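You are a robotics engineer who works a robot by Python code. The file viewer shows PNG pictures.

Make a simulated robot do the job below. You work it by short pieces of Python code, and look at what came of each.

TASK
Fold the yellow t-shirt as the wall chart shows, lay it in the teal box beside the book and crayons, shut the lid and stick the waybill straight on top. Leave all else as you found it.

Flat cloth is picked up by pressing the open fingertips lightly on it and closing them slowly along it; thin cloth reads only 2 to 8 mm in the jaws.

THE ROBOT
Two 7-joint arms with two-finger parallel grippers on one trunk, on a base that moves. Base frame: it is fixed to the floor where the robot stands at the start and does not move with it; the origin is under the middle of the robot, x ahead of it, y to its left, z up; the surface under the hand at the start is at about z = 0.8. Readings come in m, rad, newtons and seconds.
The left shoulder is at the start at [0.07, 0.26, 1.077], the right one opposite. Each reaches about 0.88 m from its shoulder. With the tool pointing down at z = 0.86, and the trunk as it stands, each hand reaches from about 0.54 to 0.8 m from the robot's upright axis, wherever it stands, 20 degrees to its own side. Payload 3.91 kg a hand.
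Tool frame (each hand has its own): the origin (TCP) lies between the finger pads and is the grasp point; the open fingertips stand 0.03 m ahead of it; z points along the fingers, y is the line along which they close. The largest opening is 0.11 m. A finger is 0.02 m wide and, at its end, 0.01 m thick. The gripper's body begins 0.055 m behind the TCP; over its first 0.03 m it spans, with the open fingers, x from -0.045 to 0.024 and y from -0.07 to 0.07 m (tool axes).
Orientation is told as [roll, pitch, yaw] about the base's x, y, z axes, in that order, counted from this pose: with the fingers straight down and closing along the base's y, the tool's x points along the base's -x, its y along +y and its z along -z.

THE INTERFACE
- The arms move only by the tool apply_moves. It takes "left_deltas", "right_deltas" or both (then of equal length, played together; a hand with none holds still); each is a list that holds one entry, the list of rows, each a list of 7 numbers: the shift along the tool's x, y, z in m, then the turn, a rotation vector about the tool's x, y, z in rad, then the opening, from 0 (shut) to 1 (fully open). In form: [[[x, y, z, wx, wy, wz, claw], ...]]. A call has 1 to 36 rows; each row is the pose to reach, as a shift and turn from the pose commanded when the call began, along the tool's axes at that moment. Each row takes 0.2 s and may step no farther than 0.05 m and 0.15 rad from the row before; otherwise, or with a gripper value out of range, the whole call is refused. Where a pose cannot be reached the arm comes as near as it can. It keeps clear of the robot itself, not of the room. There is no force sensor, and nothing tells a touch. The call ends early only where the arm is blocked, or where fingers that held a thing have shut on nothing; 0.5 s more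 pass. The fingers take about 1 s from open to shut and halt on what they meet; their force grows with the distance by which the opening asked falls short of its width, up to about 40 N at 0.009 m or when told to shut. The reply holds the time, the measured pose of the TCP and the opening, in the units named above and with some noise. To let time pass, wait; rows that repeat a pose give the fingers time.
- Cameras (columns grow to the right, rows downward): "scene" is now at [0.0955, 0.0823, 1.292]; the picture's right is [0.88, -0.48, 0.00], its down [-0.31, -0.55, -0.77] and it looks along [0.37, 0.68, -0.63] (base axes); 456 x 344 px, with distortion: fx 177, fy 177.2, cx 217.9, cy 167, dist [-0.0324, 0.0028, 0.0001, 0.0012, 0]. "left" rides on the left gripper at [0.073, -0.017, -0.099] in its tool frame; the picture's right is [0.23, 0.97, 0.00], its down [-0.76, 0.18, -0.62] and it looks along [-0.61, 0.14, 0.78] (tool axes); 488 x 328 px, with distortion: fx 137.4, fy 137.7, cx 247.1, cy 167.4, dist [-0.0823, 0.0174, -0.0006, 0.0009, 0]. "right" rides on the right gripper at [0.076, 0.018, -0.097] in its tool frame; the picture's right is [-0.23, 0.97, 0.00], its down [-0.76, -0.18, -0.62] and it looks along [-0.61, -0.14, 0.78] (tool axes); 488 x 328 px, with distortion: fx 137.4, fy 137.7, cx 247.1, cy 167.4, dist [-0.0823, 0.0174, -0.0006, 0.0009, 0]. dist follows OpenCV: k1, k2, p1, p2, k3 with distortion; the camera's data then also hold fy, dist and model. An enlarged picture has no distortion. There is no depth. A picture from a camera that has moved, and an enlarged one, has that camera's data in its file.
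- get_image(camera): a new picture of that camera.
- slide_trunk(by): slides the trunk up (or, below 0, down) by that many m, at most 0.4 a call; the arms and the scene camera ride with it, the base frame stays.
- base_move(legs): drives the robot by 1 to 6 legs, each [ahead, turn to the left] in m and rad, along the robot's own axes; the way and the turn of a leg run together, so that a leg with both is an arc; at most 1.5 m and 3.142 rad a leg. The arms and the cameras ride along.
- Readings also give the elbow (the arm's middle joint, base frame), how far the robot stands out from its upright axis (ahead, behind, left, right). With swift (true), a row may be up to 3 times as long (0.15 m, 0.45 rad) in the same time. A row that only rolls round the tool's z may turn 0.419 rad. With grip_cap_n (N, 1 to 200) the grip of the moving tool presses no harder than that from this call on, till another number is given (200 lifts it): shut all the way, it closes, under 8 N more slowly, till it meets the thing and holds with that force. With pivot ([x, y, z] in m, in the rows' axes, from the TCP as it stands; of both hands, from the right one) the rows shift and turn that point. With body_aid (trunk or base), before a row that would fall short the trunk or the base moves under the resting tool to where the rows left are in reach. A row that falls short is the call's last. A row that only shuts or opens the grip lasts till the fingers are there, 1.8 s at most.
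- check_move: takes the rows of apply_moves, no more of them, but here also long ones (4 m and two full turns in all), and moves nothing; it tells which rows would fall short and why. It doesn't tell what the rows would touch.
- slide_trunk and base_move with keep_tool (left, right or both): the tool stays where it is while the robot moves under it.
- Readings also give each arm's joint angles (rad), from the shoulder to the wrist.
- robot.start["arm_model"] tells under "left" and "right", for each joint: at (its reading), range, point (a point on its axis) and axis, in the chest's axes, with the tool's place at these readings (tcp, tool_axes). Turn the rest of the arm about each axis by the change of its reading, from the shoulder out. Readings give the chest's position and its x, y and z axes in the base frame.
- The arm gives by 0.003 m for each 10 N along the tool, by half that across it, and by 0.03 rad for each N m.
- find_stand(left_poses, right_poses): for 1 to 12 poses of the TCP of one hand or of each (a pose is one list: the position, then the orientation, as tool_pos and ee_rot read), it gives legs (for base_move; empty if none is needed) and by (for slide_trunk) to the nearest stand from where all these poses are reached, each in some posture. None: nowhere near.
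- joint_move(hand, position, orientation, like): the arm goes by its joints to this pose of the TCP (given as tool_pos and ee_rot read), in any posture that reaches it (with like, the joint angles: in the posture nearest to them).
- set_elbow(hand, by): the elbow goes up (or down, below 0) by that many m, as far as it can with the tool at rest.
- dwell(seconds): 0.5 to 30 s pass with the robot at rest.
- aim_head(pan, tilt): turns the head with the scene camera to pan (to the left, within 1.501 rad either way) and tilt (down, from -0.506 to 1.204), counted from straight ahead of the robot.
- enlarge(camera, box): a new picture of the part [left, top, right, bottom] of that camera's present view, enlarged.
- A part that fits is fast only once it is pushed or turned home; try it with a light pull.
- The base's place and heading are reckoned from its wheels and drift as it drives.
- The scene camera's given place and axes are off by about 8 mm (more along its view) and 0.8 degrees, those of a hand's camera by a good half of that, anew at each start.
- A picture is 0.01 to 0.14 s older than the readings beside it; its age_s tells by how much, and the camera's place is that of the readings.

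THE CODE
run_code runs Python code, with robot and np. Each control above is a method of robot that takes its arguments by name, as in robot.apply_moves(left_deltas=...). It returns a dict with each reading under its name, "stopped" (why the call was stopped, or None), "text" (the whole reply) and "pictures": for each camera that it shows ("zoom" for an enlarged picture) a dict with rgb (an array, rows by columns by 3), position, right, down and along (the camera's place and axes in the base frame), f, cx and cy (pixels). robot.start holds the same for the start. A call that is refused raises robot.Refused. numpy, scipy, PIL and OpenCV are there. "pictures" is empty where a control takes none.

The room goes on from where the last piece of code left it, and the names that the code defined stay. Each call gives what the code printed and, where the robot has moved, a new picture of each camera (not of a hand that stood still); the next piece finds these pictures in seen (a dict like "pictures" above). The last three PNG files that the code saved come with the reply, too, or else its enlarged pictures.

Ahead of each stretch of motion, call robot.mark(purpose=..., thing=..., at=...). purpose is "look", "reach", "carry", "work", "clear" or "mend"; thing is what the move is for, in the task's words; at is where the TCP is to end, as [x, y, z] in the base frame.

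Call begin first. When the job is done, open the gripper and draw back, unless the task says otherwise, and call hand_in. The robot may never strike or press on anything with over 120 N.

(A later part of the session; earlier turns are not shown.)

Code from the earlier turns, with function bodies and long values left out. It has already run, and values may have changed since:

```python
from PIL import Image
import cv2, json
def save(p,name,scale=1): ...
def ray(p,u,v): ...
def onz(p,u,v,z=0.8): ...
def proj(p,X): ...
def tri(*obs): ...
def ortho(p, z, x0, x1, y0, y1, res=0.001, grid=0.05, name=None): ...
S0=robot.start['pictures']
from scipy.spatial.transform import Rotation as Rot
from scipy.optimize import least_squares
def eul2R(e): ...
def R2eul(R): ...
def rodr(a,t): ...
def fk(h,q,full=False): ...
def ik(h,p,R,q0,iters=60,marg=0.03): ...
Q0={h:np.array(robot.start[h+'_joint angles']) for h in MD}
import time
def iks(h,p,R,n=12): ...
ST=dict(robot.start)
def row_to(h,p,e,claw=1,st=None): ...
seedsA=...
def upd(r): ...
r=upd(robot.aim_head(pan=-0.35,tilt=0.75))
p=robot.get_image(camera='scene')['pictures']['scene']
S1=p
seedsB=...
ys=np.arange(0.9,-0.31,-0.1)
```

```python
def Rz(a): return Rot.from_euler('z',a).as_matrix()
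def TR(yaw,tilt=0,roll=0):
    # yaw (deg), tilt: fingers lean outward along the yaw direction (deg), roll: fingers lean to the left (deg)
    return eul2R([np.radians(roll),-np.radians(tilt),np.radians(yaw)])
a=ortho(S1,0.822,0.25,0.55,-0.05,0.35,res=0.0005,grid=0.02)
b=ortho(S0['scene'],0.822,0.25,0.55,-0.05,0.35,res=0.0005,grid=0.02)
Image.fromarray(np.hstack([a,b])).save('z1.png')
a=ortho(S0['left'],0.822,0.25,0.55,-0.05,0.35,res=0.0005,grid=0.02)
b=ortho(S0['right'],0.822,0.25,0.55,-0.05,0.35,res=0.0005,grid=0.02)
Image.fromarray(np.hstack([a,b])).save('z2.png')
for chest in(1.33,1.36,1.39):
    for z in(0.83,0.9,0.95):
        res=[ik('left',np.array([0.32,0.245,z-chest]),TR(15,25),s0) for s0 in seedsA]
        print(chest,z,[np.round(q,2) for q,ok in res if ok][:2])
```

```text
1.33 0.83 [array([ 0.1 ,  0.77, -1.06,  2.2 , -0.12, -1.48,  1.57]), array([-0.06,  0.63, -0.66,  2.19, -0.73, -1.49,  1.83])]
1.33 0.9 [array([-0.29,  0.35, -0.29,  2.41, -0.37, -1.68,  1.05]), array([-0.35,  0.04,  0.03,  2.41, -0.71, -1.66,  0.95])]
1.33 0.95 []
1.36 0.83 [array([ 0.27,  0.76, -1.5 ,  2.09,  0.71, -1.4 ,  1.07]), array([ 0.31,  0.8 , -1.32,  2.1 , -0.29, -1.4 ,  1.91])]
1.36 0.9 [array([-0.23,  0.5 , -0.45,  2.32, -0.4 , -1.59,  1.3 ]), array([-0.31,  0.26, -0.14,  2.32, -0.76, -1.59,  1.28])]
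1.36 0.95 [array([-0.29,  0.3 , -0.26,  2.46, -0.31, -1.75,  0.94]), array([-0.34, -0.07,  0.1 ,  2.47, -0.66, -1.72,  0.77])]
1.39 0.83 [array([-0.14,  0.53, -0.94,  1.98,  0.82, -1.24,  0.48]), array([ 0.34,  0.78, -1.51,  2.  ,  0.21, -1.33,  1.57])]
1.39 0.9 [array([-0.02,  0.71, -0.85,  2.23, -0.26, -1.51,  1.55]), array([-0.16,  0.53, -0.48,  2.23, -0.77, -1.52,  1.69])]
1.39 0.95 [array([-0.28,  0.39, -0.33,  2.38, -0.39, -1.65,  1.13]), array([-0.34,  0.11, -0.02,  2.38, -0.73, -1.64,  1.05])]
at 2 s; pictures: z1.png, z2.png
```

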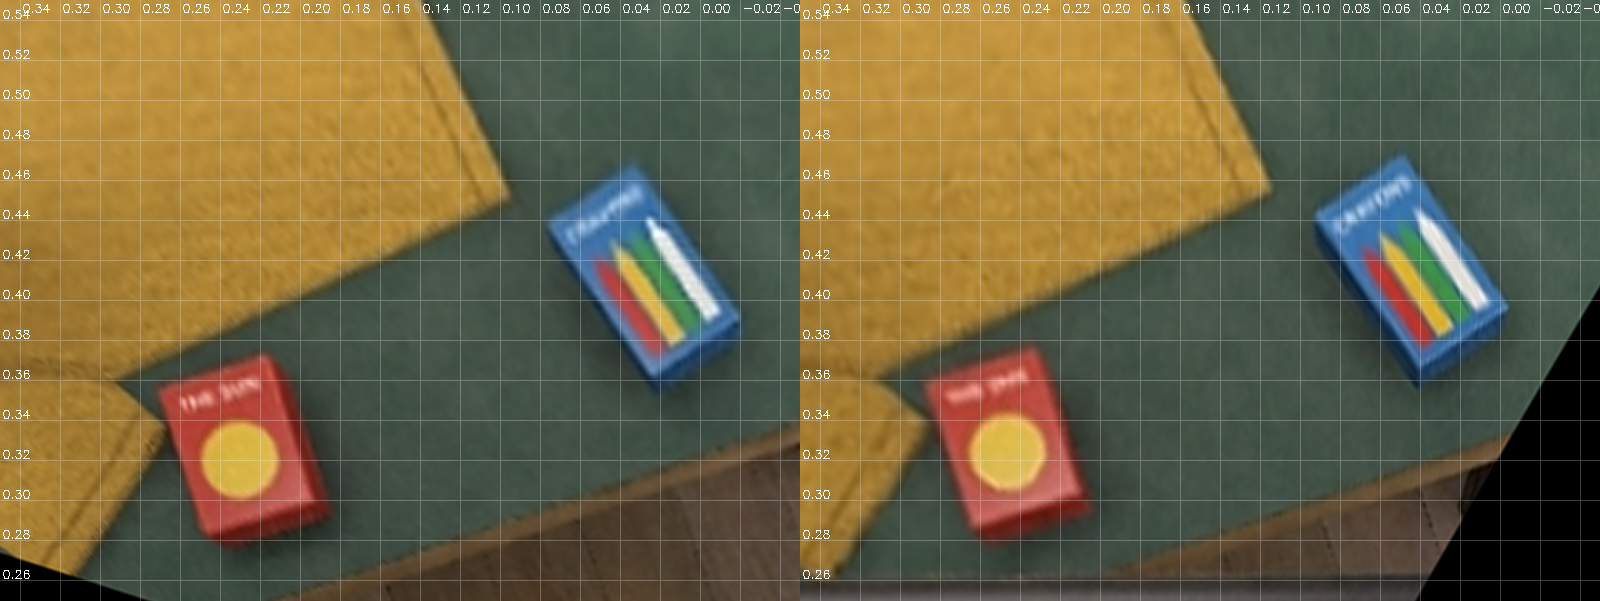

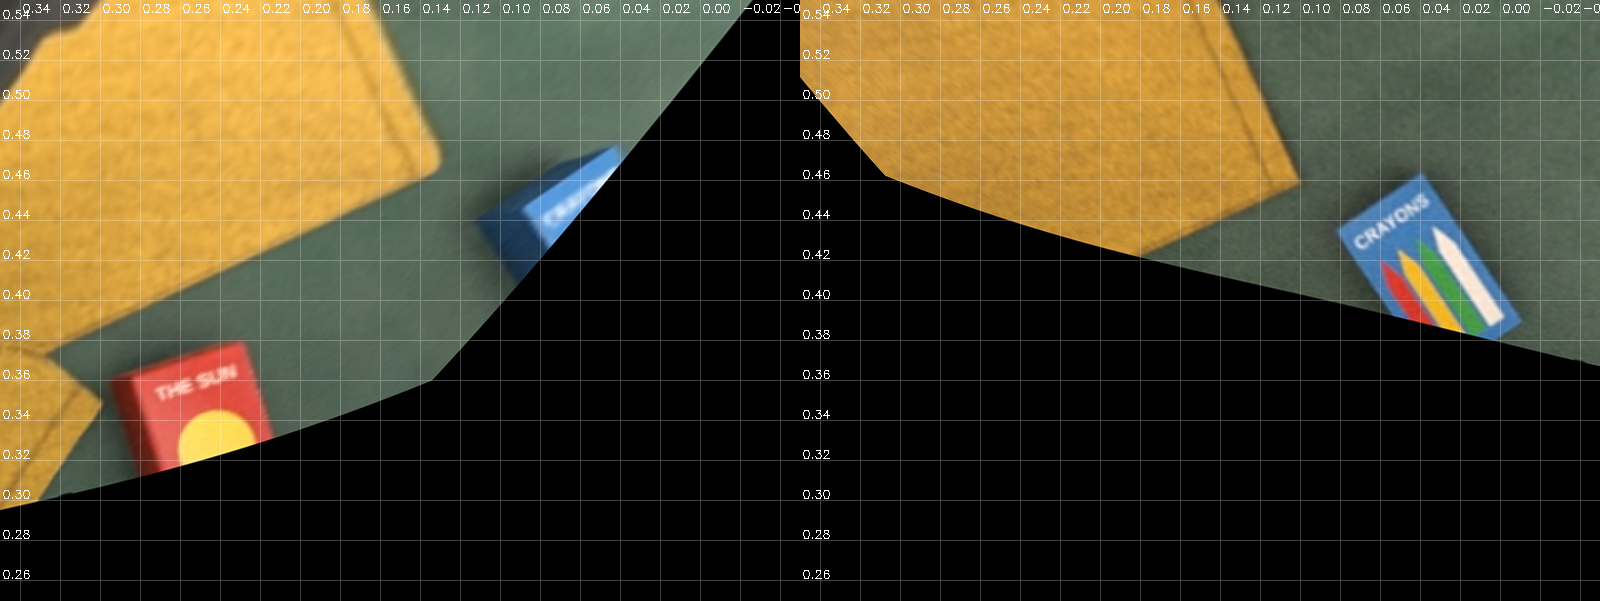

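```python
robot.mark(purpose='reach',thing='book',at=[0.335,0.24,0.93])
r=upd(robot.slide_trunk(by=0.29));print(r['text'])
ch=ST['chest position'][2]
q,ok=ik('left',np.array([0.335,0.24,0.93-ch]),TR(17,25),seedsA[0]);print(q,ok)
r=upd(robot.joint_move(hand='left',position=[0.335,0.24,0.93],orientation=list(R2eul(TR(17,25))),like=[float(x) for x in q]));print(r['text'])
r=upd(robot.aim_head(pan=0.8,tilt=0.6))
p=robot.get_image(camera='scene')['pictures']['scene'];S2=p;save(p,'z1.png',2.5)
```

```text
time_s: 5.9
left_tool_pos: [0.4179, 0.4758, 1.2843]
left_ee_rot: [0.0, 0.0, 0.0]
left_opening: 0.11
left_joint angles: [-0.344, 2.279, 0.337, 1.97, -1.192, 0.562, 2.327]
left_elbow: [0.183, 0.541, 1.596]
right_tool_pos: [0.5268, 0.0313, 1.237]
right_ee_rot: [-0.002, 0.0, 0.0]
right_opening: 0.11
right_joint angles: [2.328, -0.257, -2.416, 1.485, -0.531, 0.801, -2.852]
right_elbow: [0.348, -0.144, 1.598]
trunk travel left (down, up): [-0.877, 0.063]
robot x, y, heading: [0.0016, 0.001, -0.001]
stands out: [0.58, 0.28, 0.62, 0.33]
chest position: [0.0004, 0.0004, 1.3671]
chest axes: [[1.0, 0.0, -0.0003], [0.0, 1.0, -0.0003], [0.0003, 0.0003, 1.0]]
head pan, tilt: [-0.351, 0.75]
[-0.198   0.4299 -0.4288  2.3526 -0.2857 -1.6931  1.1469] True
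time_s: 10.1
left_tool_pos: [0.3349, 0.2399, 0.9302]
left_ee_rot: [0.0, -0.436, 0.295]
left_opening: 0.11
left_joint angles: [-0.197, 0.429, -0.429, 2.356, -0.284, -1.696, 1.145]
left_elbow: [0.029, 0.406, 1.019]
right_tool_pos: [0.5267, 0.0312, 1.2378]
right_ee_rot: [-0.002, 0.0, 0.0]
right_opening: 0.11
right_joint angles: [2.33, -0.257, -2.416, 1.485, -0.531, 0.805, -2.854]
right_elbow: [0.348, -0.144, 1.598]
trunk travel left (down, up): [-0.877, 0.063]
robot x, y, heading: [0.0016, 0.001, -0.001]
stands out: [0.58, 0.28, 0.48, 0.33]
chest position: [0.0002, 0.0003, 1.3668]
chest axes: [[1.0, 0.0, -0.0001], [0.0, 1.0, -0.0002], [0.0001, 0.0002, 1.0]]
head pan, tilt: [-0.351, 0.752]
at 12 s; pictures: scene, right, left, z1.png
```

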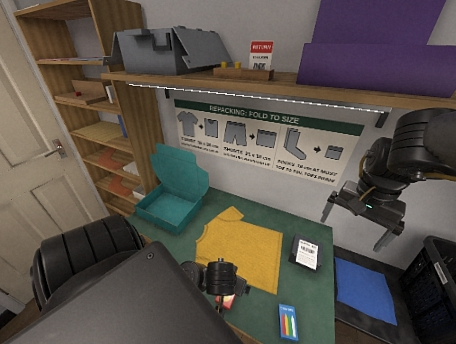

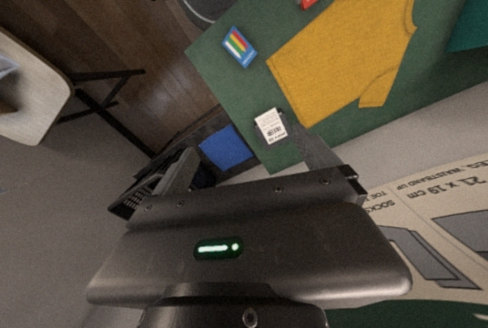

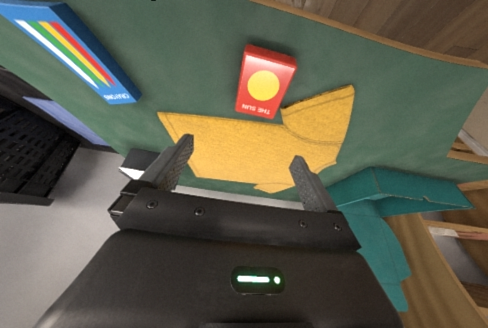

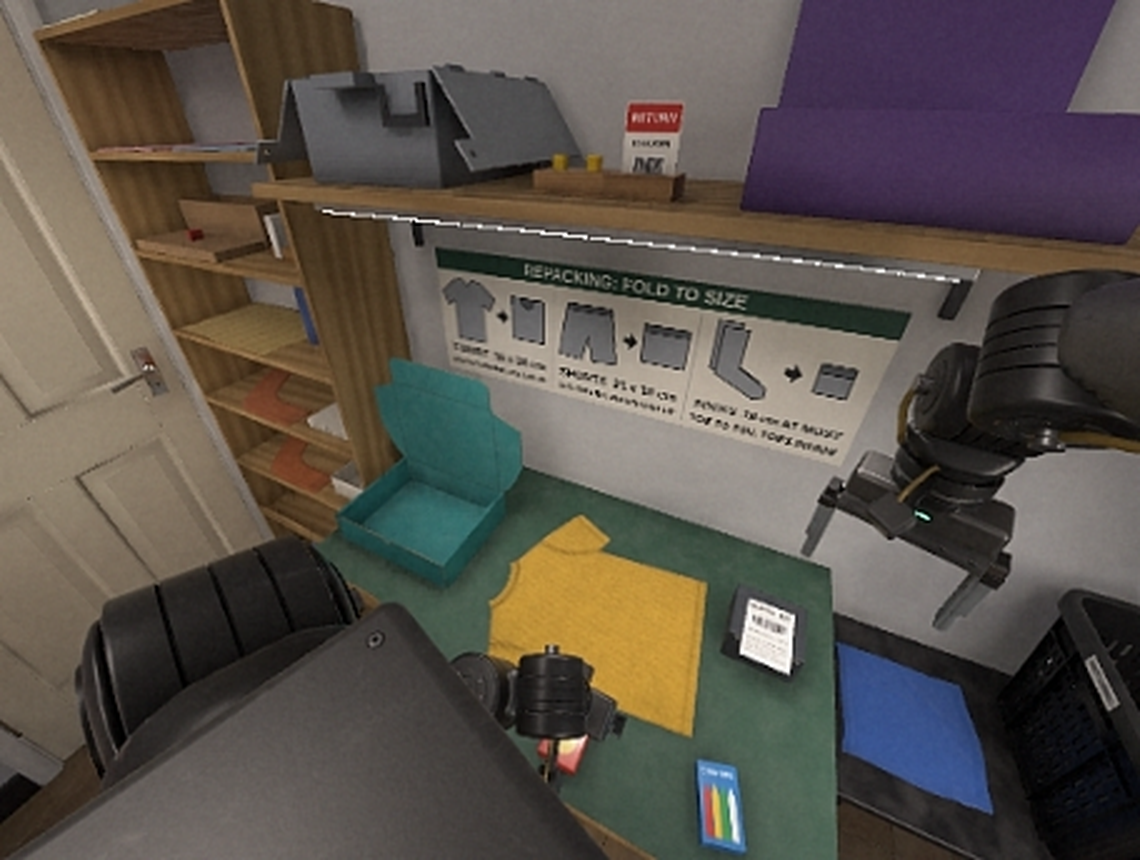

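```python
def zoom(cam,box,name=None,scale=2):
    z=robot.enlarge(camera=cam,box=[int(b) for b in box])['pictures']['zoom']
    if name: save(z,name,scale)
    return z
Zc=zoom('scene',[168,105,230,160],'z1.png',2.2)
Zb=zoom('scene',[125,138,225,240],'z2.png',2.2)
Zl=zoom('scene',[275,225,335,280],'z3.png',2)
```

```text
at 12 s; pictures: z1.png, z2.png, z3.png
```

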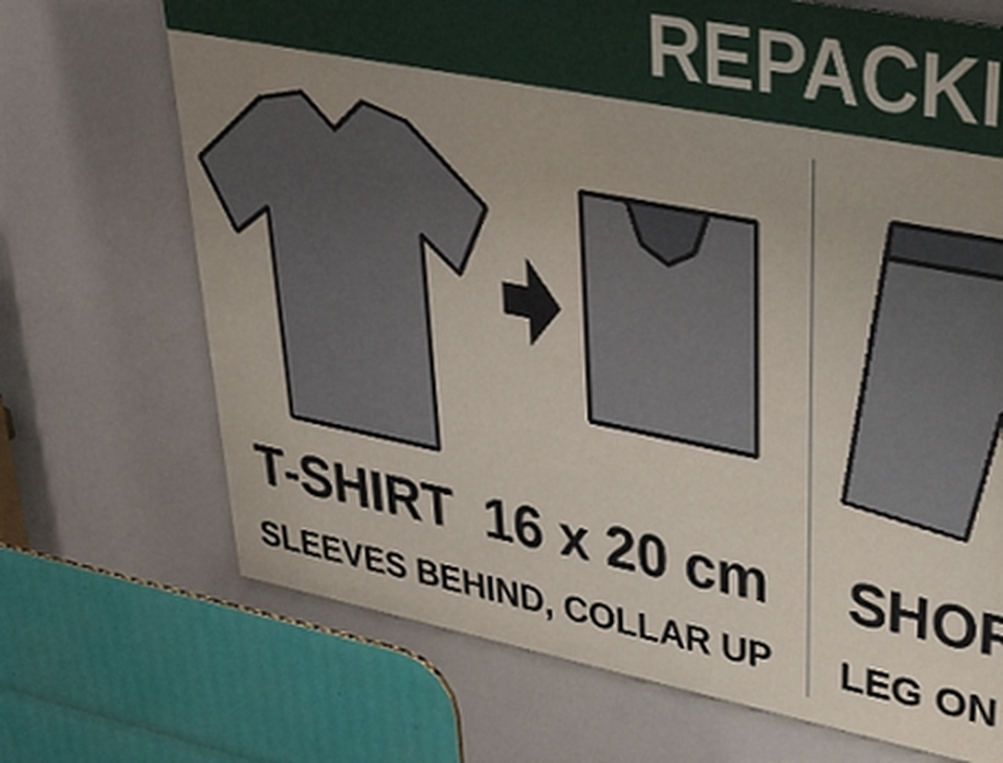

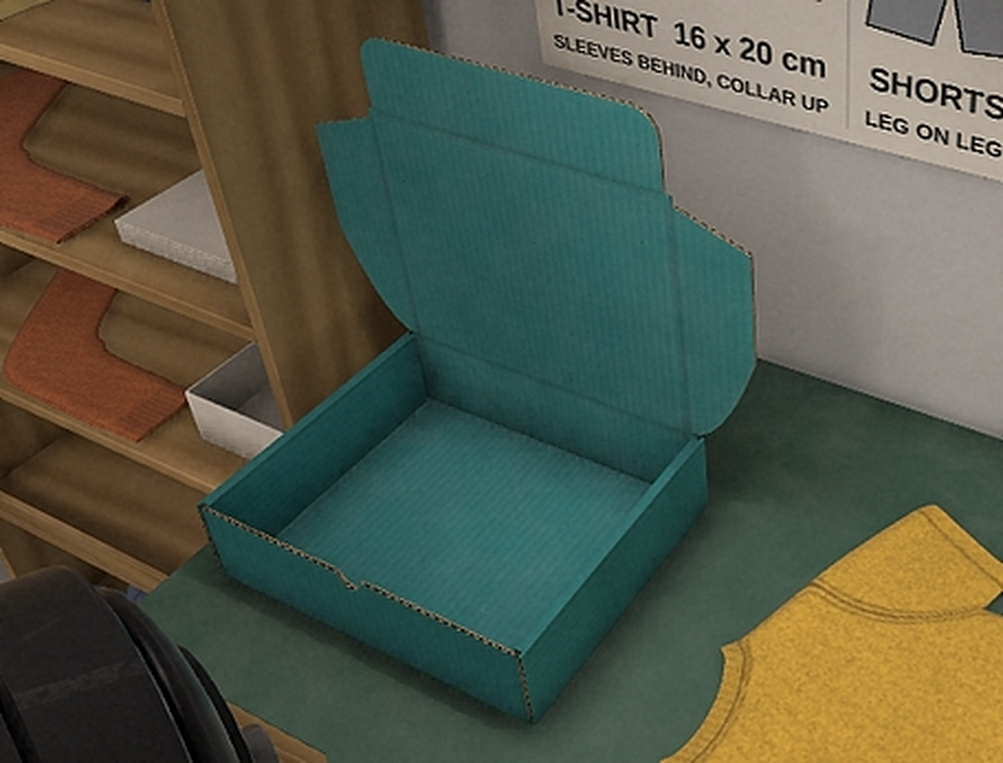

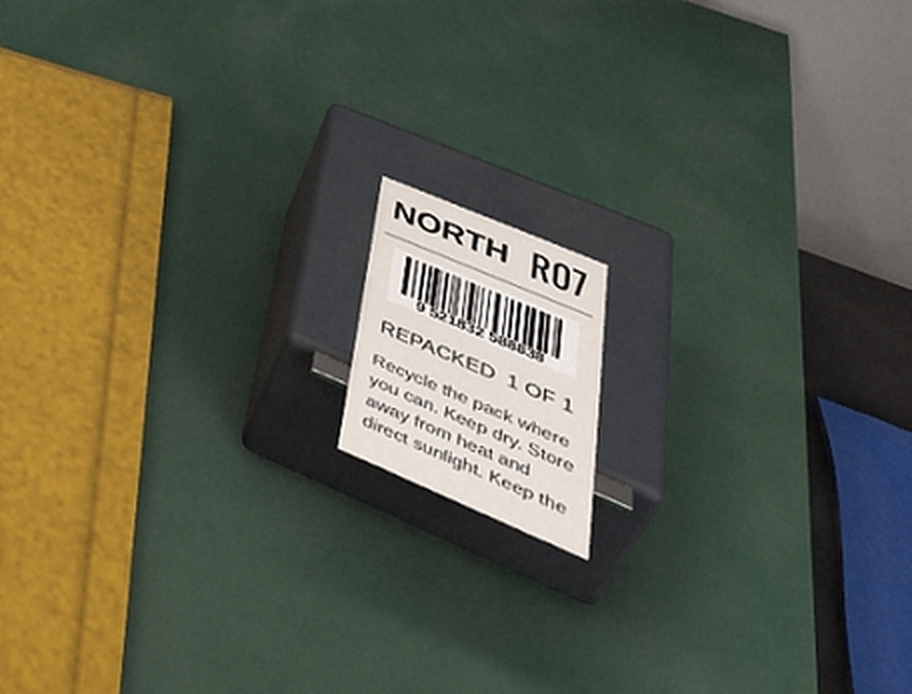

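```python
import pickle
CAL={c:np.zeros(6) for c in('scene','left','right')}   # rotvec, shift in camera axes
def fix(p,cam,cal=None):
    c=CAL[cam] if cal is None else cal
    M=np.stack([p['right'],p['down'],p['along']],1).astype(float)
    U,_,Vt=np.linalg.svd(M);M=U@Vt
    M2=M@Rot.from_rotvec(c[:3]).as_matrix()
    q=dict(p);q['right'],q['down'],q['along']=M2[:,0],M2[:,1],M2[:,2];q['position']=np.array(p['position'])+M@c[3:]
    return q
def grab(cam,k=3,box=None):
    """one undistorted high-resolution picture, stitched from enlarged tiles"""
    p=robot.get_image(camera=cam)['pictures'][cam];H,W=p['rgb'].shape[:2]
    l,t,r_,b=box or (0,0,W,H)
    tw,th=W/k,H/k
    nx=int(np.ceil((r_-l)/(tw*0.88)-0.13));ny=int(np.ceil((b-t)/(th*0.88)-0.13))
    xs=np.linspace(l,max(l,r_-tw),max(nx,1));ys=np.linspace(t,max(t,b-th),max(ny,1))
    tiles=[robot.enlarge(camera=cam,box=[int(x),int(y),int(min(W,x+tw)),int(min(H,y+th))])['pictures']['zoom'] for y in ys for x in xs]
    f=p['f']*k
    ext=np.array([[-z['cx']/z['f'],-z['cy']/z['f'],(z['rgb'].shape[1]-1-z['cx'])/z['f'],(z['rgb'].shape[0]-1-z['cy'])/z['f']] for z in tiles])
    x0,y0=ext[:,0].min(),ext[:,1].min();x1,y1=ext[:,2].max(),ext[:,3].max()
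    cx,cy=-x0*f,-y0*f;Wn,Hn=int((x1-x0)*f),int((y1-y0)*f)
    acc=np.zeros((Hn,Wn,3),np.float32);ws=np.zeros((Hn,Wn),np.float32)
    for z in tiles:
        s=f/z['f'];A=np.array([[s,0,cx-s*z['cx']],[0,s,cy-s*z['cy']]])
        h,w=z['rgb'].shape[:2]
        wt=np.minimum.outer(np.minimum(np.arange(h),np.arange(h)[::-1]),np.minimum(np.arange(w),np.arange(w)[::-1])).astype(np.float32)
        wt=np.clip(wt-1,0,30)
        im=cv2.warpAffine(z['rgb'].astype(np.float32),A,(Wn,Hn),flags=cv2.INTER_CUBIC,borderMode=cv2.BORDER_REPLICATE);wv=cv2.warpAffine(wt,A,(Wn,Hn))
        acc+=im*wv[...,None];ws+=wv
    rgb=np.clip(acc/np.maximum(ws,1e-6)[...,None],0,255).astype(np.uint8)
    z=tiles[0]
    return dict(rgb=rgb,position=z['position'],right=z['right'],down=z['down'],along=z['along'],f=f,cx=cx,cy=cy,cam=cam,st=dict(ST))
def F(p): return fix(p,p['cam'])
def crop(p,box,name=None,scale=1,step=50,gain=1):
    l,t,r_,b=[int(x) for x in box];l=max(l,0);t=max(t,0)
    im=np.clip(p['rgb'][t:b,l:r_].astype(float)*gain,0,255).astype(np.uint8)
    im=cv2.resize(im,None,fx=scale,fy=scale,interpolation=cv2.INTER_CUBIC)
    if step:
        for x in range((l//step+1)*step,r_,step):
            c=int(round((x-l+0.5)*scale-0.5));cv2.line(im,(c,0),(c,8),(255,255,255),1);cv2.putText(im,str(x),(c+2,18),0,0.4,(255,255,255),1)
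        for y in range((t//step+1)*step,b,step):
            c=int(round((y-t+0.5)*scale-0.5));cv2.line(im,(0,c),(8,c),(255,255,255),1);cv2.putText(im,str(y),(10,c+4),0,0.4,(255,255,255),1)
    if name:Image.fromarray(im).save(name)
    return im
t=time.time()
G1s=grab('scene',4,(110,120,350,344));print(time.time()-t,G1s['rgb'].shape)
G1l=grab('left',3,(0,0,488,300));G1r=grab('right',4,(170,0,488,200));print(time.time()-t,G1l['rgb'].shape,G1r['rgb'].shape)
save(G1s,'z1.png');save(G1l,'z2.png');save(G1r,'z3.png')
```

```text
3.6713643074035645 (932, 1015, 3)
11.343400001525879 (995, 1587, 3) (881, 1405, 3)
at 12 s; pictures: z1.png, z2.png, z3.png
```

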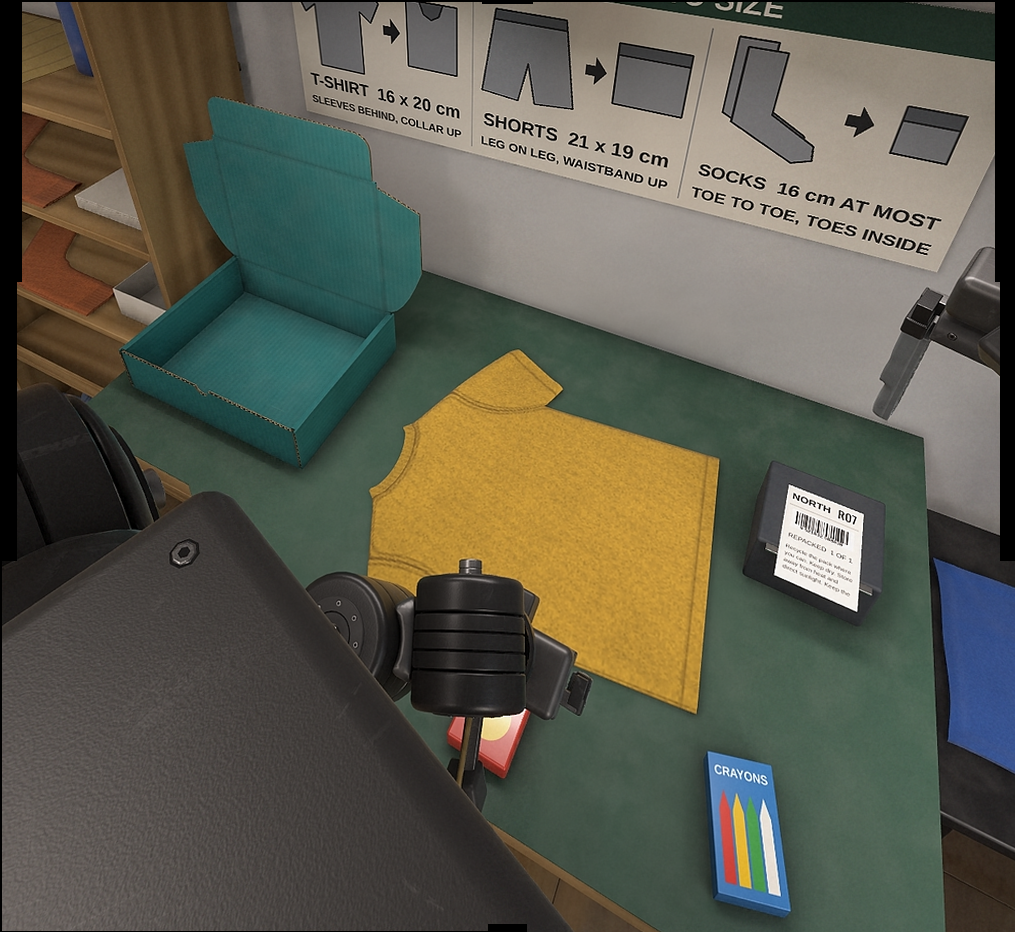

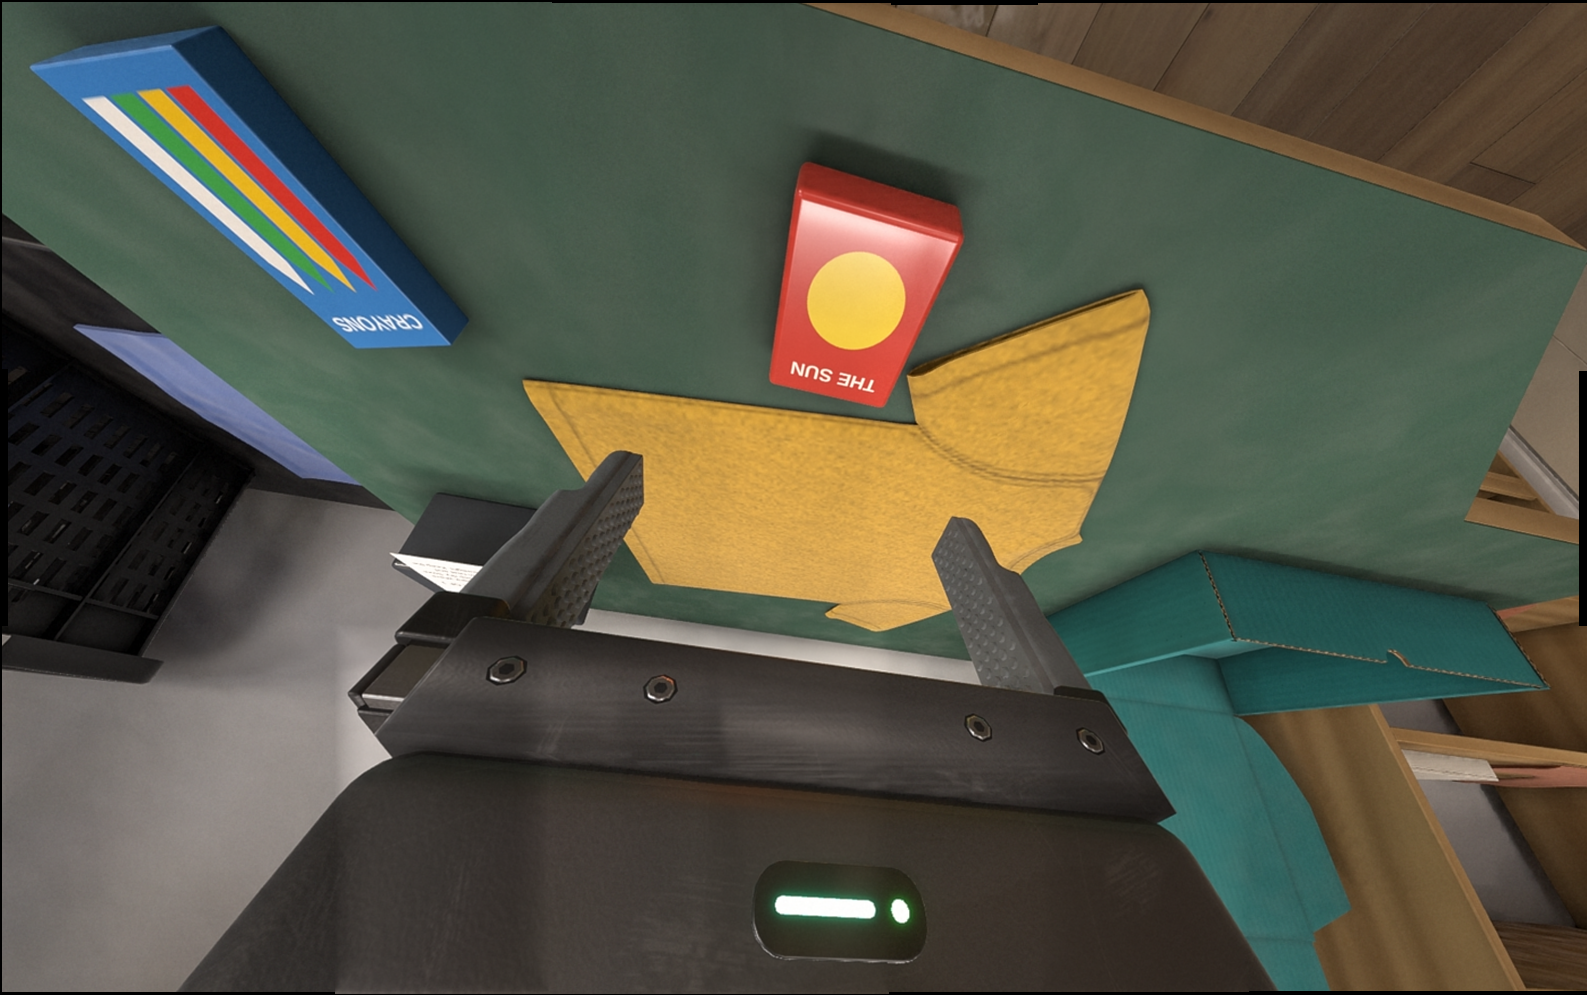

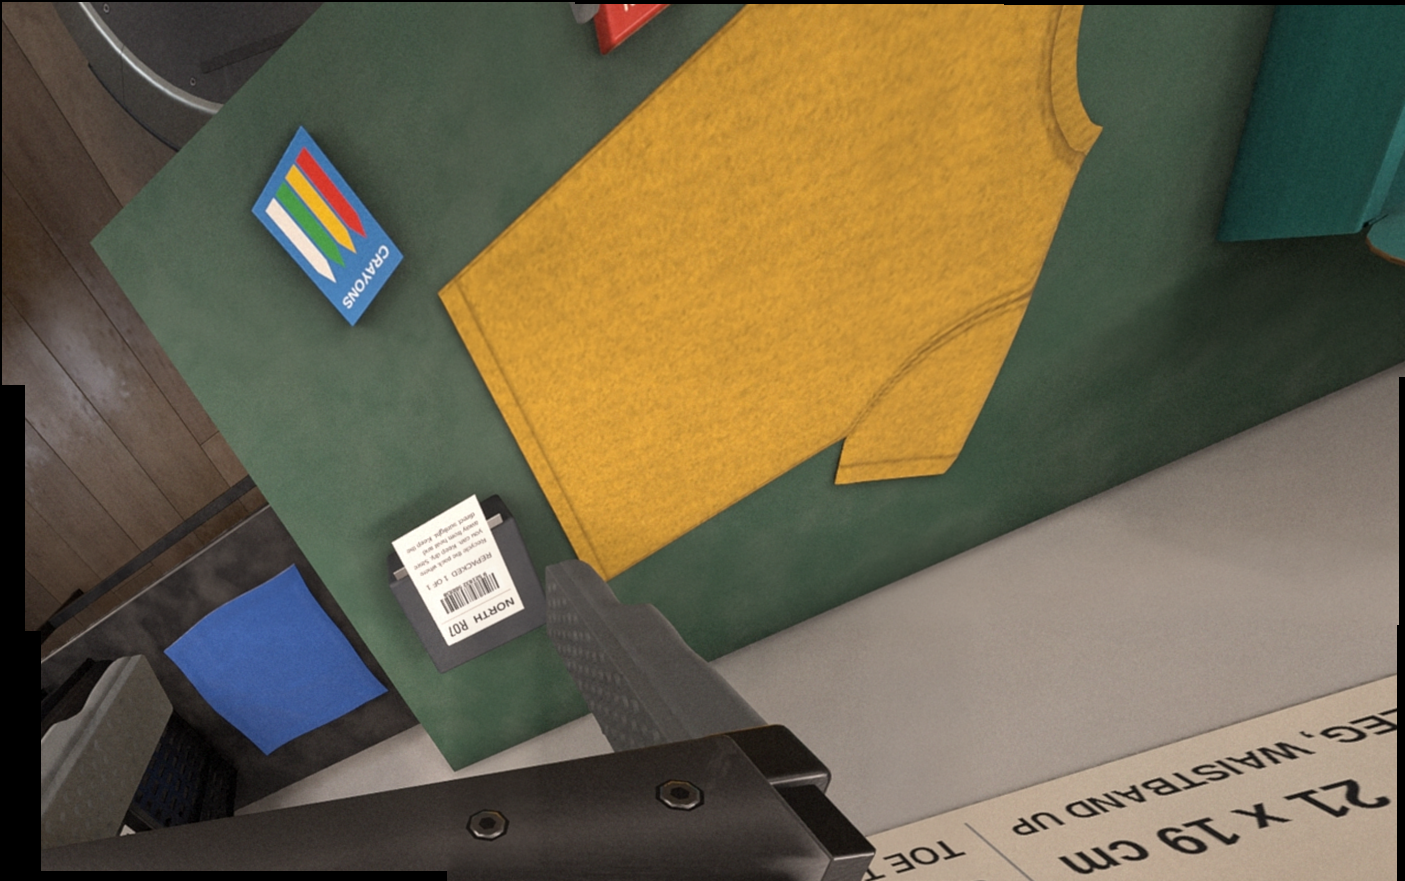

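```python
for c in S0: S0[c]['cam']=c
S1['cam']='scene';S2['cam']='scene'
OBS=[]
def ob(name,p,u,v,s=1.2): OBS.append((name,p,u,v,s))
D={'hemN':[(G1s,697,713),(G1l,524,379),(G1r,438,293)],
'hemF':[(G1s,719,458),(G1l,653,583),(G1r,608,581)],
'slFlo':[(G1s,563,389),(G1l,825,615),(G1r,835,484)],
'slFup':[(G1s,517,349),(G1l,878,631),(G1r,946,473)],
'neckF':[(G1s,404,427),(G1r,1103,127)],'neckN':[(G1s,370,490),(G1l,1083,540)],
'crFL':[(G1s,708,752),(G1l,451,345),(G1r,403,257)],'crFR':[(G1s,771,759),(G1l,356,347),(G1r,352,326)],
'crNR':[(G1s,790,910),(G1l,31,67),(G1r,252,210)],'crNL':[(G1s,716,903),(G1l,172,44),(G1r,302,126)],
'lbNL':[(G1s,774,575),(G1r,475,494)],'lbNR':[(G1s,857,611),(G1r,393,543),(G1l,390,553)],'lbFL':[(G1s,789,485),(G1r,524,608)],'lbFR':[(G1s,864,515),(G1r,448,645)],
'tabFR':[(G1s,923,437),(G1r,455,771)],
'bxNRb':[(G1s,301,467),(G1l,1201,552)],'bxNRt':[(G1s,296,431),(G1l,1234,639)],'bxNLt':[(G1s,121,351),(G1l,1549,687)],'bxFRb':[(G1s,396,343),(G1r,1219,241)],'bxFLt':[(G1s,238,257),(G1l,1240,717)]}
for n,l in D.items():
    for p,u,v in l: ob(n,p,u,v,1.5)
for c in('scene','left','right'): pass
a=crop(S0['left'],(0,0,400,220),scale=3.5,step=20);Image.fromarray(a).save('z1.png')
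a=crop(S0['right'],(90,0,488,220),scale=3.5,step=20);Image.fromarray(a).save('z2.png')
a=crop(S0['scene'],(160,50,440,330),scale=3.5,step=20);Image.fromarray(a).save('z3.png')
def BA(verbose=True):
    names=sorted({o[0] for o in OBS if sum(1 for k in OBS if k[0]==o[0])>1})
    obs=[o for o in OBS if o[0] in names]
    X0=[tri(*[(F(o[1]),o[2],o[3]) for o in obs if o[0]==n])[0] for n in names]
    cams=['scene','left','right'];sig=np.r_[[0.009]*3,[0.005,0.005,0.007],[0.005]*3,[0.003]*3,[0.005]*3,[0.003]*3]
    pics={id(o[1]):o[1] for o in obs}
    def res(x):
        cal={c:x[6*i:6*i+6] for i,c in enumerate(cams)};X=x[18:].reshape(-1,3)
        fp={k:fix(p,p['cam'],cal[p['cam']]) for k,p in pics.items()}
        r=[(proj(fp[id(p)],X[names.index(n)])[0]-[u,v])/s for n,p,u,v,s in obs]
        return np.r_[np.ravel(r),x[:18]/sig]
    s=least_squares(res,np.r_[np.concatenate([CAL[c] for c in cams]),np.ravel(X0)],loss='soft_l1',f_scale=2,x_scale=0.005)
    for i,c in enumerate(cams): CAL[c]=s.x[6*i:6*i+6]
    PT={n:s.x[18:].reshape(-1,3)[i] for i,n in enumerate(names)}
    rr=s.fun[:-18].reshape(-1,2)
    if verbose:
        print(CAL,'rms',np.sqrt((rr**2).mean()))
        for n in names: print(n,PT[n],np.round([np.linalg.norm(r) for o,r in zip(obs,rr) if o[0]==n],1))
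    return PT
PT=BA()
```

```text
{'scene': array([-0.0025, -0.0013,  0.0038, -0.0005,  0.0032,  0.0031]), 'left': array([ 0.0015, -0.0051, -0.0001, -0.001 , -0.0016, -0.0021]), 'right': array([-0.0003,  0.0059,  0.0008,  0.0026,  0.0022, -0.0004])} rms 1.1255456599478115
bxFLt [0.4628 0.9191 0.883 ] [0.6 0.4]
bxFRb [0.5604 0.6601 0.8104] [2.  0.7]
bxNLt [0.2546 0.8615 0.8761] [0. 0.]
bxNRb [0.3477 0.59   0.8078] [0.2 0.1]
bxNRt [0.3476 0.5876 0.8793] [1.1 0.5]
crFL [0.4373 0.0879 0.8273] [0.9 0.6 0.5]
crFR [0.4669 0.0444 0.8281] [3.9 0.7 0.8]
crNL [0.3612 0.0361 0.8259] [7.  0.6 0.8]
crNR [ 0.3908 -0.0072  0.8272] [0.6 0.2 0.1]
hemF [0.716  0.2323 0.821 ] [1.5 2.4 5.9]
hemN [0.4626 0.1107 0.8104] [0.6 0.4 0.4]
lbFL [0.6974 0.1474 0.878 ] [0.2 0.2]
lbFR [0.7173 0.0761 0.8811] [0.3 0.3]
lbNL [0.5892 0.1137 0.8816] [0.3 0.3]
lbNR [0.6113 0.0438 0.8837] [0.2 0.1 0.1]
neckF [0.4764 0.5444 0.8109] [0.4 0.2]
neckN [0.3886 0.5047 0.8088] [0.1 0. ]
slFlo [0.6724 0.4356 0.8155] [1.2 0.8 0.6]
slFup [0.686  0.5308 0.8122] [1.7 0.5 0.6]
tabFR [0.9459 0.0649 0.8062] [0.1 0.2]
at 12 s; pictures: z1.png, z2.png, z3.png
```

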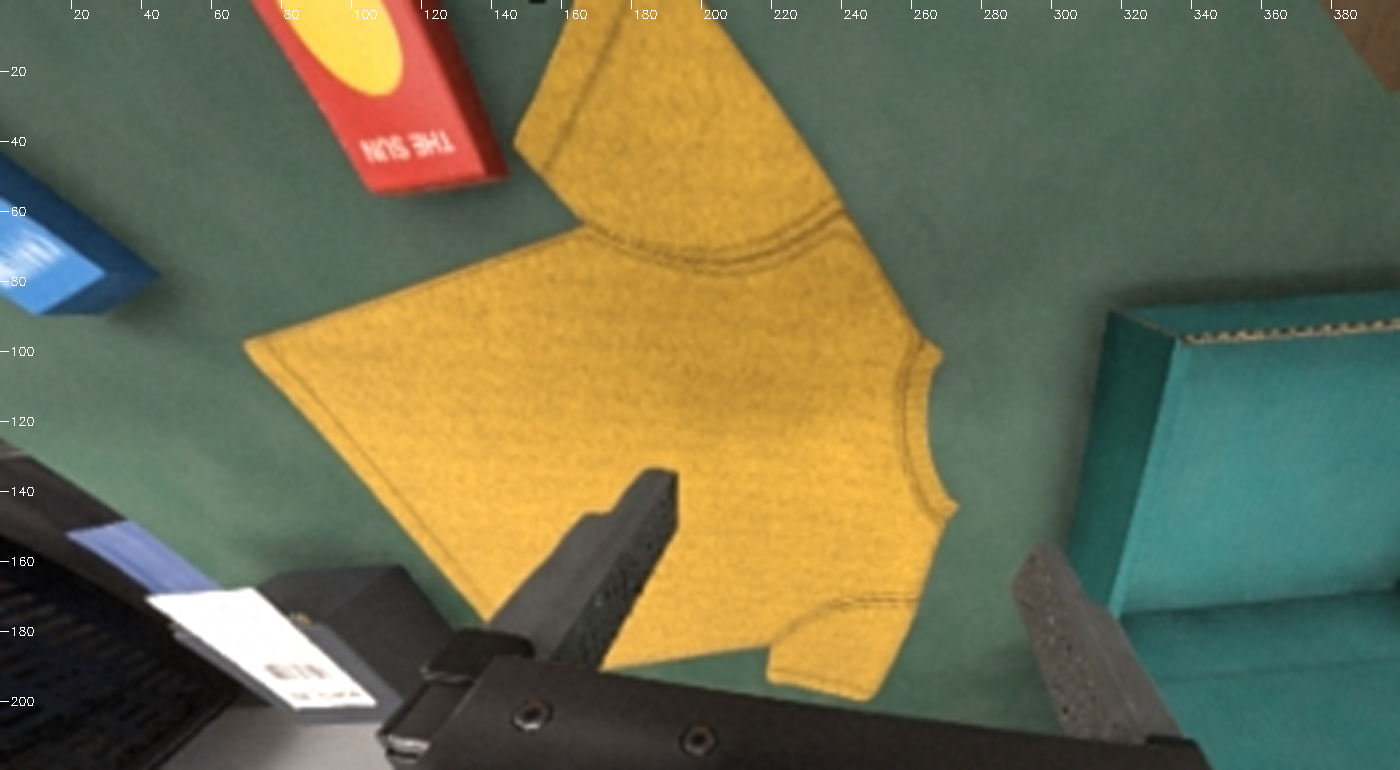

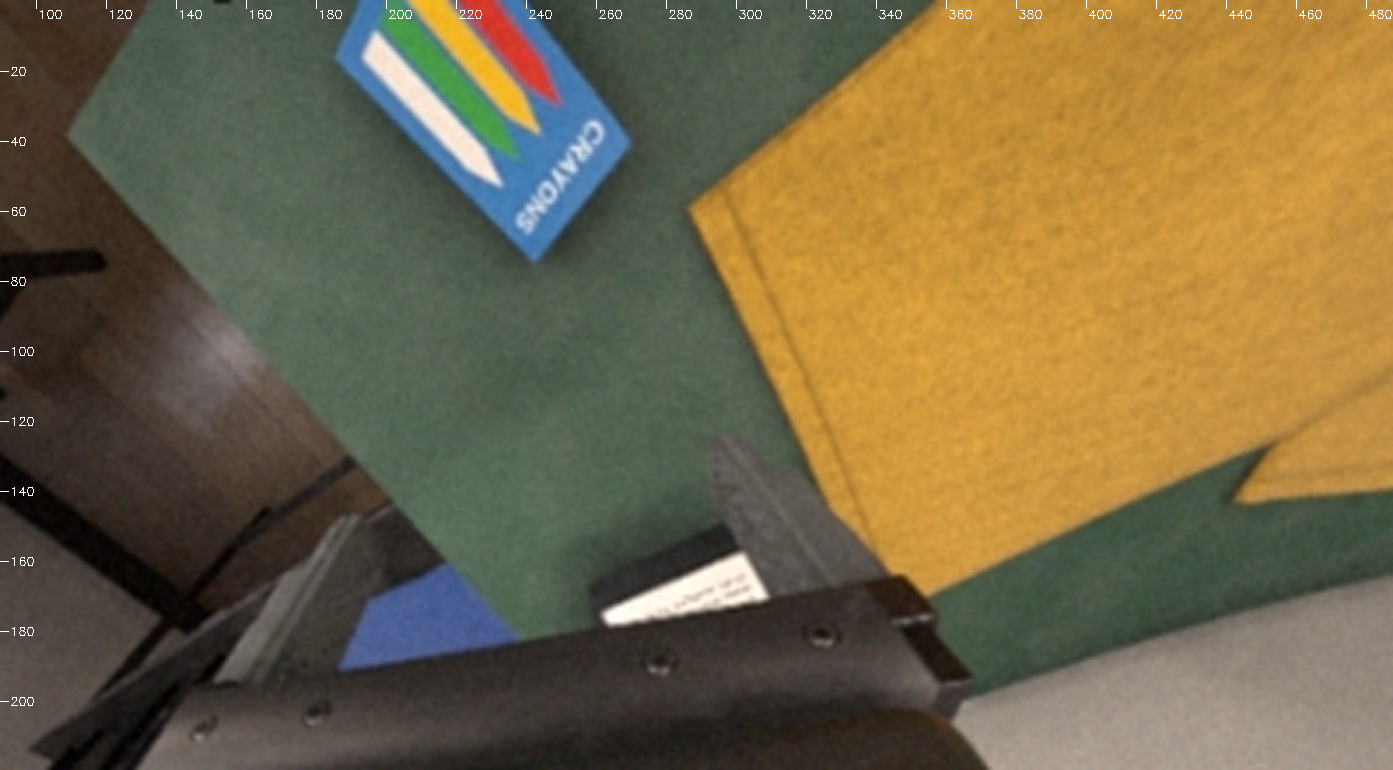

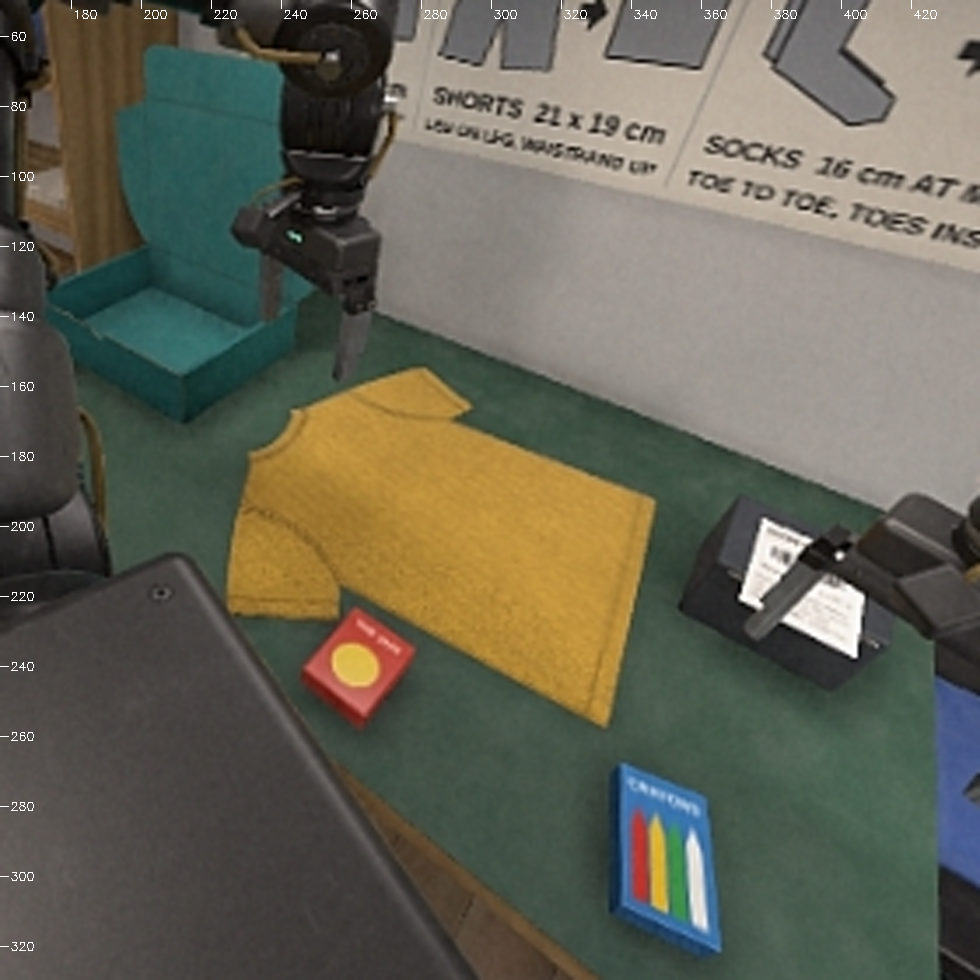

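```python
def addc(p,l,t,sc,d,s=0.6):
    for n,(c,r) in d.items(): ob(n,p,l+(c+.5)/sc-.5,t+(r+.5)/sc-.5,s)
addc(S0['left'],0,0,3.5,dict(hemN=(243,345),crFL=(105,273),crFR=(36,314),neckN=(942,354),neckF=(958,507),slFlo=(768,682),slFup=(872,699),slNlo=(514,145),apN=(584,228),apF=(770,645),bxNRb=(1110,311),bxNRt=(1180,338),lbNL=(254,588),lbNR=(146,594),lbFL=(377,705),lbFR=(287,709),bkFL=(476,184),bkFR=(369,194),crFLb=(160,274)))
addc(S0['right'],90,0,3.5,dict(hemN=(688,208),crFL=(631,143),crFR=(535,264),crNR=(334,58),slFlo=(1233,503),apF=(1272,443),tabNR=(66,133),lbNL=(742,551),lbNR=(602,612)))
addc(S0['scene'],160,50,3.5,dict(hemN=(608,727),hemF=(655,499),slFlo=(472,408),slFup=(425,368),neckF=(293,409),neckN=(249,456),slNlo=(338,618),slNup=(228,612),crFL=(622,764),crFR=(708,788),crNR=(721,950),crNL=(616,907),bxNRb=(184,422),bxNRt=(183,376),bxNLt=(47,297),bxFLt=(148,244),lbFL=(762,518),lbNL=(738,600),lbNR=(857,657),bkFL=(355,607),bkFR=(415,648),bkNL=(303,669),bkNR=(362,714),wingL=(117,109),flapL0=(144,100),flapL1=(148,48)))
addc(G1l,0,0,1,dict(slNlo=(907,375),slNup=(1143,290),bkFL=(885,407),bkFR=(769,382),bkNL=(963,240),bkNR=(797,193),crFLb=(467,322),apN=(917,425),wingL=(1349,910),flapL0=(1313,931)),1.5)
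addc(G1r,0,0,1,dict(tabNR=(91,242),apF=(846,437)),1.5)
addc(G1s,0,0,1,dict(apF=(545,406),wingL=(184,144),flapL0=(213,139),flapL1=(211,99)),1.5)
ob('tabNR',S1,224.6,226.5,0.7);ob('hemN',S1,138.3,225.5,0.7);ob('hemF',S1,104.3,174.5,0.7);ob('slFlo',S1,37,199.3,0.7)
OBS=[o for o in OBS if not(o[0]=='hemF' and o[1] is G1r) and not (o[0]=='crNL' and o[1] is G1s)]
PT=BA()
```

```text
{'scene': array([ 0.0053, -0.0009,  0.0055, -0.0039,  0.0053, -0.0094]), 'left': array([ 0.0093, -0.0007,  0.0069,  0.0013, -0.0047, -0.0023]), 'right': array([-0.0016, -0.0005, -0.0003,  0.0048,  0.0055, -0.005 ])} rms 0.8992661395065114
apF [0.6428 0.445  0.7984] [1.1 0.8 1.6 0.6]
apN [0.3669 0.3193 0.8012] [0.7 0.5]
bkFL [0.3528 0.2835 0.8214] [5.7 0.8 2. ]
bkFR [0.3709 0.2286 0.8199] [0.3 0.8 0.2]
bkNL [0.282  0.2643 0.8127] [0.7 0.2]
bkNR [0.2924 0.2047 0.833 ] [1.2 0.3]
bxFLt [0.4654 0.9404 0.8773] [0.9 0.3 0.8]
bxFRb [0.565  0.6731 0.8001] [2.8 0.8]
bxNLt [0.2516 0.873  0.8738] [0.8 0.3 6.9]
bxNRb [0.345  0.5972 0.8031] [0.7 0.4 0.5 1. ]
bxNRt [0.3456 0.5971 0.8744] [1.2 0.5 1.1 0.6]
crFL [0.4369 0.0875 0.8186] [1.3 0.7 0.2 0.4 0.4 0.6]
crFLb [0.437  0.0874 0.8006] [1.1 0.8]
crFR [0.4673 0.0433 0.8195] [3.2 1.5 0.7 1.  0.1 4. ]
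crNL [0.3589 0.0353 0.8186] [0.5 0.7 2.6]
crNR [ 0.3895 -0.0093  0.8189] [0.9 0.4 0.5 0.4 0.6]
flapL0 [0.4718 0.9446 1.089 ] [0.6 0.4 0.4]
flapL1 [0.4745 0.9262 1.1577] [0.1 0.1]
hemF [0.7343 0.2338 0.8018] [0.6 0.8 1.3 1.4]
hemN [0.4629 0.1107 0.8018] [0.9 0.9 0.3 1.1 0.5 1.2 0.6]
lbFL [0.7019 0.1479 0.874 ] [0.8 0.4 0.6 1.1]
lbFR [0.7211 0.0745 0.8785] [0.8 0.6 0.2]
lbNL [0.594  0.1129 0.8716] [0.3 1.4 0.3 2.3 1.1]
lbNR [0.6162 0.0417 0.8729] [0.5 0.9 0.7 1.3 0.9 0.5]
neckF [0.479  0.5547 0.8019] [0.4 0.2 0.3 0.5]
neckN [0.3884 0.5143 0.8002] [0.3 0.4 0.3 1. ]
slFlo [0.6813 0.4453 0.8034] [0.9 0.6 0.3 1.3 0.6 0.7 1.2]
slFup [0.6953 0.544  0.7989] [0.8 1.1 0.3 1.  0.4]
slNlo [0.3405 0.2901 0.8048] [1.  0.1 0.8]
slNup [0.2621 0.3492 0.7952] [0.4 0.1]
tabFR [0.9671 0.0629 0.789 ] [0.1 0.1]
tabNR [ 0.3746 -0.1342  0.7963] [0.4 0.8 1.1]
wingL [0.4519 0.9986 1.0682] [0.9 0.4 1. ]
at 12 s; pictures: none, as the robot has not moved
```

```python
def toolpt(p,h,u,v,x=0.01):
    st=p['st'];Rt=eul2R(st[h+'_ee_rot']);t=np.array(st[h+'_tool_pos'])
    o,d=ray(F(p),u,v);o=Rt.T@(o-t);d=Rt.T@d
    return o+d*(x-o[0])/d[0]
for uv in[(950,517),(972,518),(998,563),(1021,574),(1060,640),(1075,688),(1103,692),(1040,690),(640,455),(615,452),(586,483),(556,492),(465,590),(440,592),(505,600)]:
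    print(uv,toolpt(G1l,'left',*uv))
A0=np.radians(18.6);U=np.array([np.cos(A0),np.sin(A0),0]);V=np.array([-np.sin(A0),np.cos(A0),0]);Z=np.array([0,0,1.])
def W(u,v,z): return u*U+v*V+z*Z
def T(p): p=np.array(p);return np.array([p@U,p@V,p[2]])
def orthoT(p,z,u0,u1,v0,v1,res=0.0005,grid=0.02,name=None,gain=1.0):
    q=dict(F(p));Rr=Rz(-A0)
    for k in('position','right','down','along'): q[k]=Rr@q[k]
    if gain!=1:q['rgb']=np.clip(q['rgb'].astype(float)*gain,0,255).astype(np.uint8)
    return ortho(q,z,u0,u1,v0,v1,res,grid,name)
for n in PT: print(n,T(PT[n]))
orthoT(G1s,0.875,0.46,0.82,0.40,0.86,name='z1.png',gain=1.6,res=0.0004)
orthoT(G1s,0.802,0.3,0.95,-0.28,0.5,res=0.0007,grid=0.05,name='z2.png')
bk=np.array([onz(F(G1l),u,v,0.820) for u,v in[(885,407),(769,382),(797,193),(963,240)]]);print(bk,bk.mean(0))
print([T(onz(F(G1l),u,v,0.80)) for u,v in[(805,163),(957,207),(1587,250),(1466,519),(810,5)]])
```

```text
(950, 517) [0.01   0.0531 0.03  ]
(972, 518) [0.01   0.0628 0.0326]
(998, 563) [0.01   0.0626 0.0057]
(1021, 574) [0.01   0.0692 0.0019]
(1060, 640) [ 0.01    0.0682 -0.0255]
(1075, 688) [ 0.01    0.0637 -0.0409]
(1103, 692) [ 0.01    0.0713 -0.0409]
(1040, 690) [ 0.01    0.0534 -0.0429]
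(640, 455) [ 0.01   -0.0579  0.0303]
(615, 452) [ 0.01   -0.0655  0.029 ]
(586, 483) [ 0.01   -0.066   0.0076]
(556, 492) [ 0.01   -0.071   0.0005]
(465, 590) [ 0.01   -0.0706 -0.0382]
(440, 592) [ 0.01   -0.0742 -0.0396]
(505, 600) [ 0.01   -0.0627 -0.0393]
apF [0.7511 0.2167 0.7984]
apN [0.4496 0.1856 0.8012]
bkFL [0.4248 0.1561 0.8214]
bkFR [0.4245 0.0983 0.8199]
bkNL [0.3516 0.1606 0.8127]
bkNR [0.3424 0.1007 0.833 ]
bxFLt [0.741  0.7429 0.8773]
bxFRb [0.7502 0.4578 0.8001]
bxNLt [0.5169 0.7472 0.8738]
bxNRb [0.5175 0.4559 0.8031]
bxNRt [0.518  0.4557 0.8744]
crFL [ 0.4419 -0.0564  0.8186]
crFLb [ 0.4421 -0.0566  0.8006]
crFR [ 0.4567 -0.1081  0.8195]
crNL [ 0.3515 -0.081   0.8186]
crNR [ 0.3661 -0.1331  0.8189]
flapL0 [0.7484 0.7448 1.089 ]
flapL1 [0.7451 0.7264 1.1577]
hemF [ 0.7706 -0.0126  0.8018]
hemN [ 0.474  -0.0427  0.8018]
lbFL [ 0.7124 -0.0837  0.874 ]
lbFR [ 0.7072 -0.1594  0.8785]
lbNL [ 0.599  -0.0825  0.8716]
lbNR [ 0.5974 -0.157   0.8729]
neckF [0.6309 0.3729 0.8019]
neckN [0.5322 0.3636 0.8002]
slFlo [0.7878 0.2047 0.8034]
slFup [0.8325 0.2938 0.7989]
slNlo [0.4153 0.1663 0.8048]
slNup [0.3598 0.2473 0.7952]
tabFR [ 0.9366 -0.2488  0.789 ]
tabNR [ 0.3122 -0.2466  0.7963]
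wingL [0.7469 0.8023 1.0682]
[[0.3524 0.2848 0.82  ]
 [0.3708 0.2284 0.82  ]
 [0.2976 0.2058 0.82  ]
 [0.2799 0.2613 0.82  ]] [0.3252 0.2451 0.82  ]
[array([0.3469, 0.1008, 0.8   ]), array([0.3477, 0.1574, 0.8   ]), array([0.3138, 0.3751, 0.8   ]), array([0.4355, 0.5627, 0.8   ]), array([0.3138, 0.0965, 0.8   ])]
at 12 s; pictures: z1.png, z2.png
```

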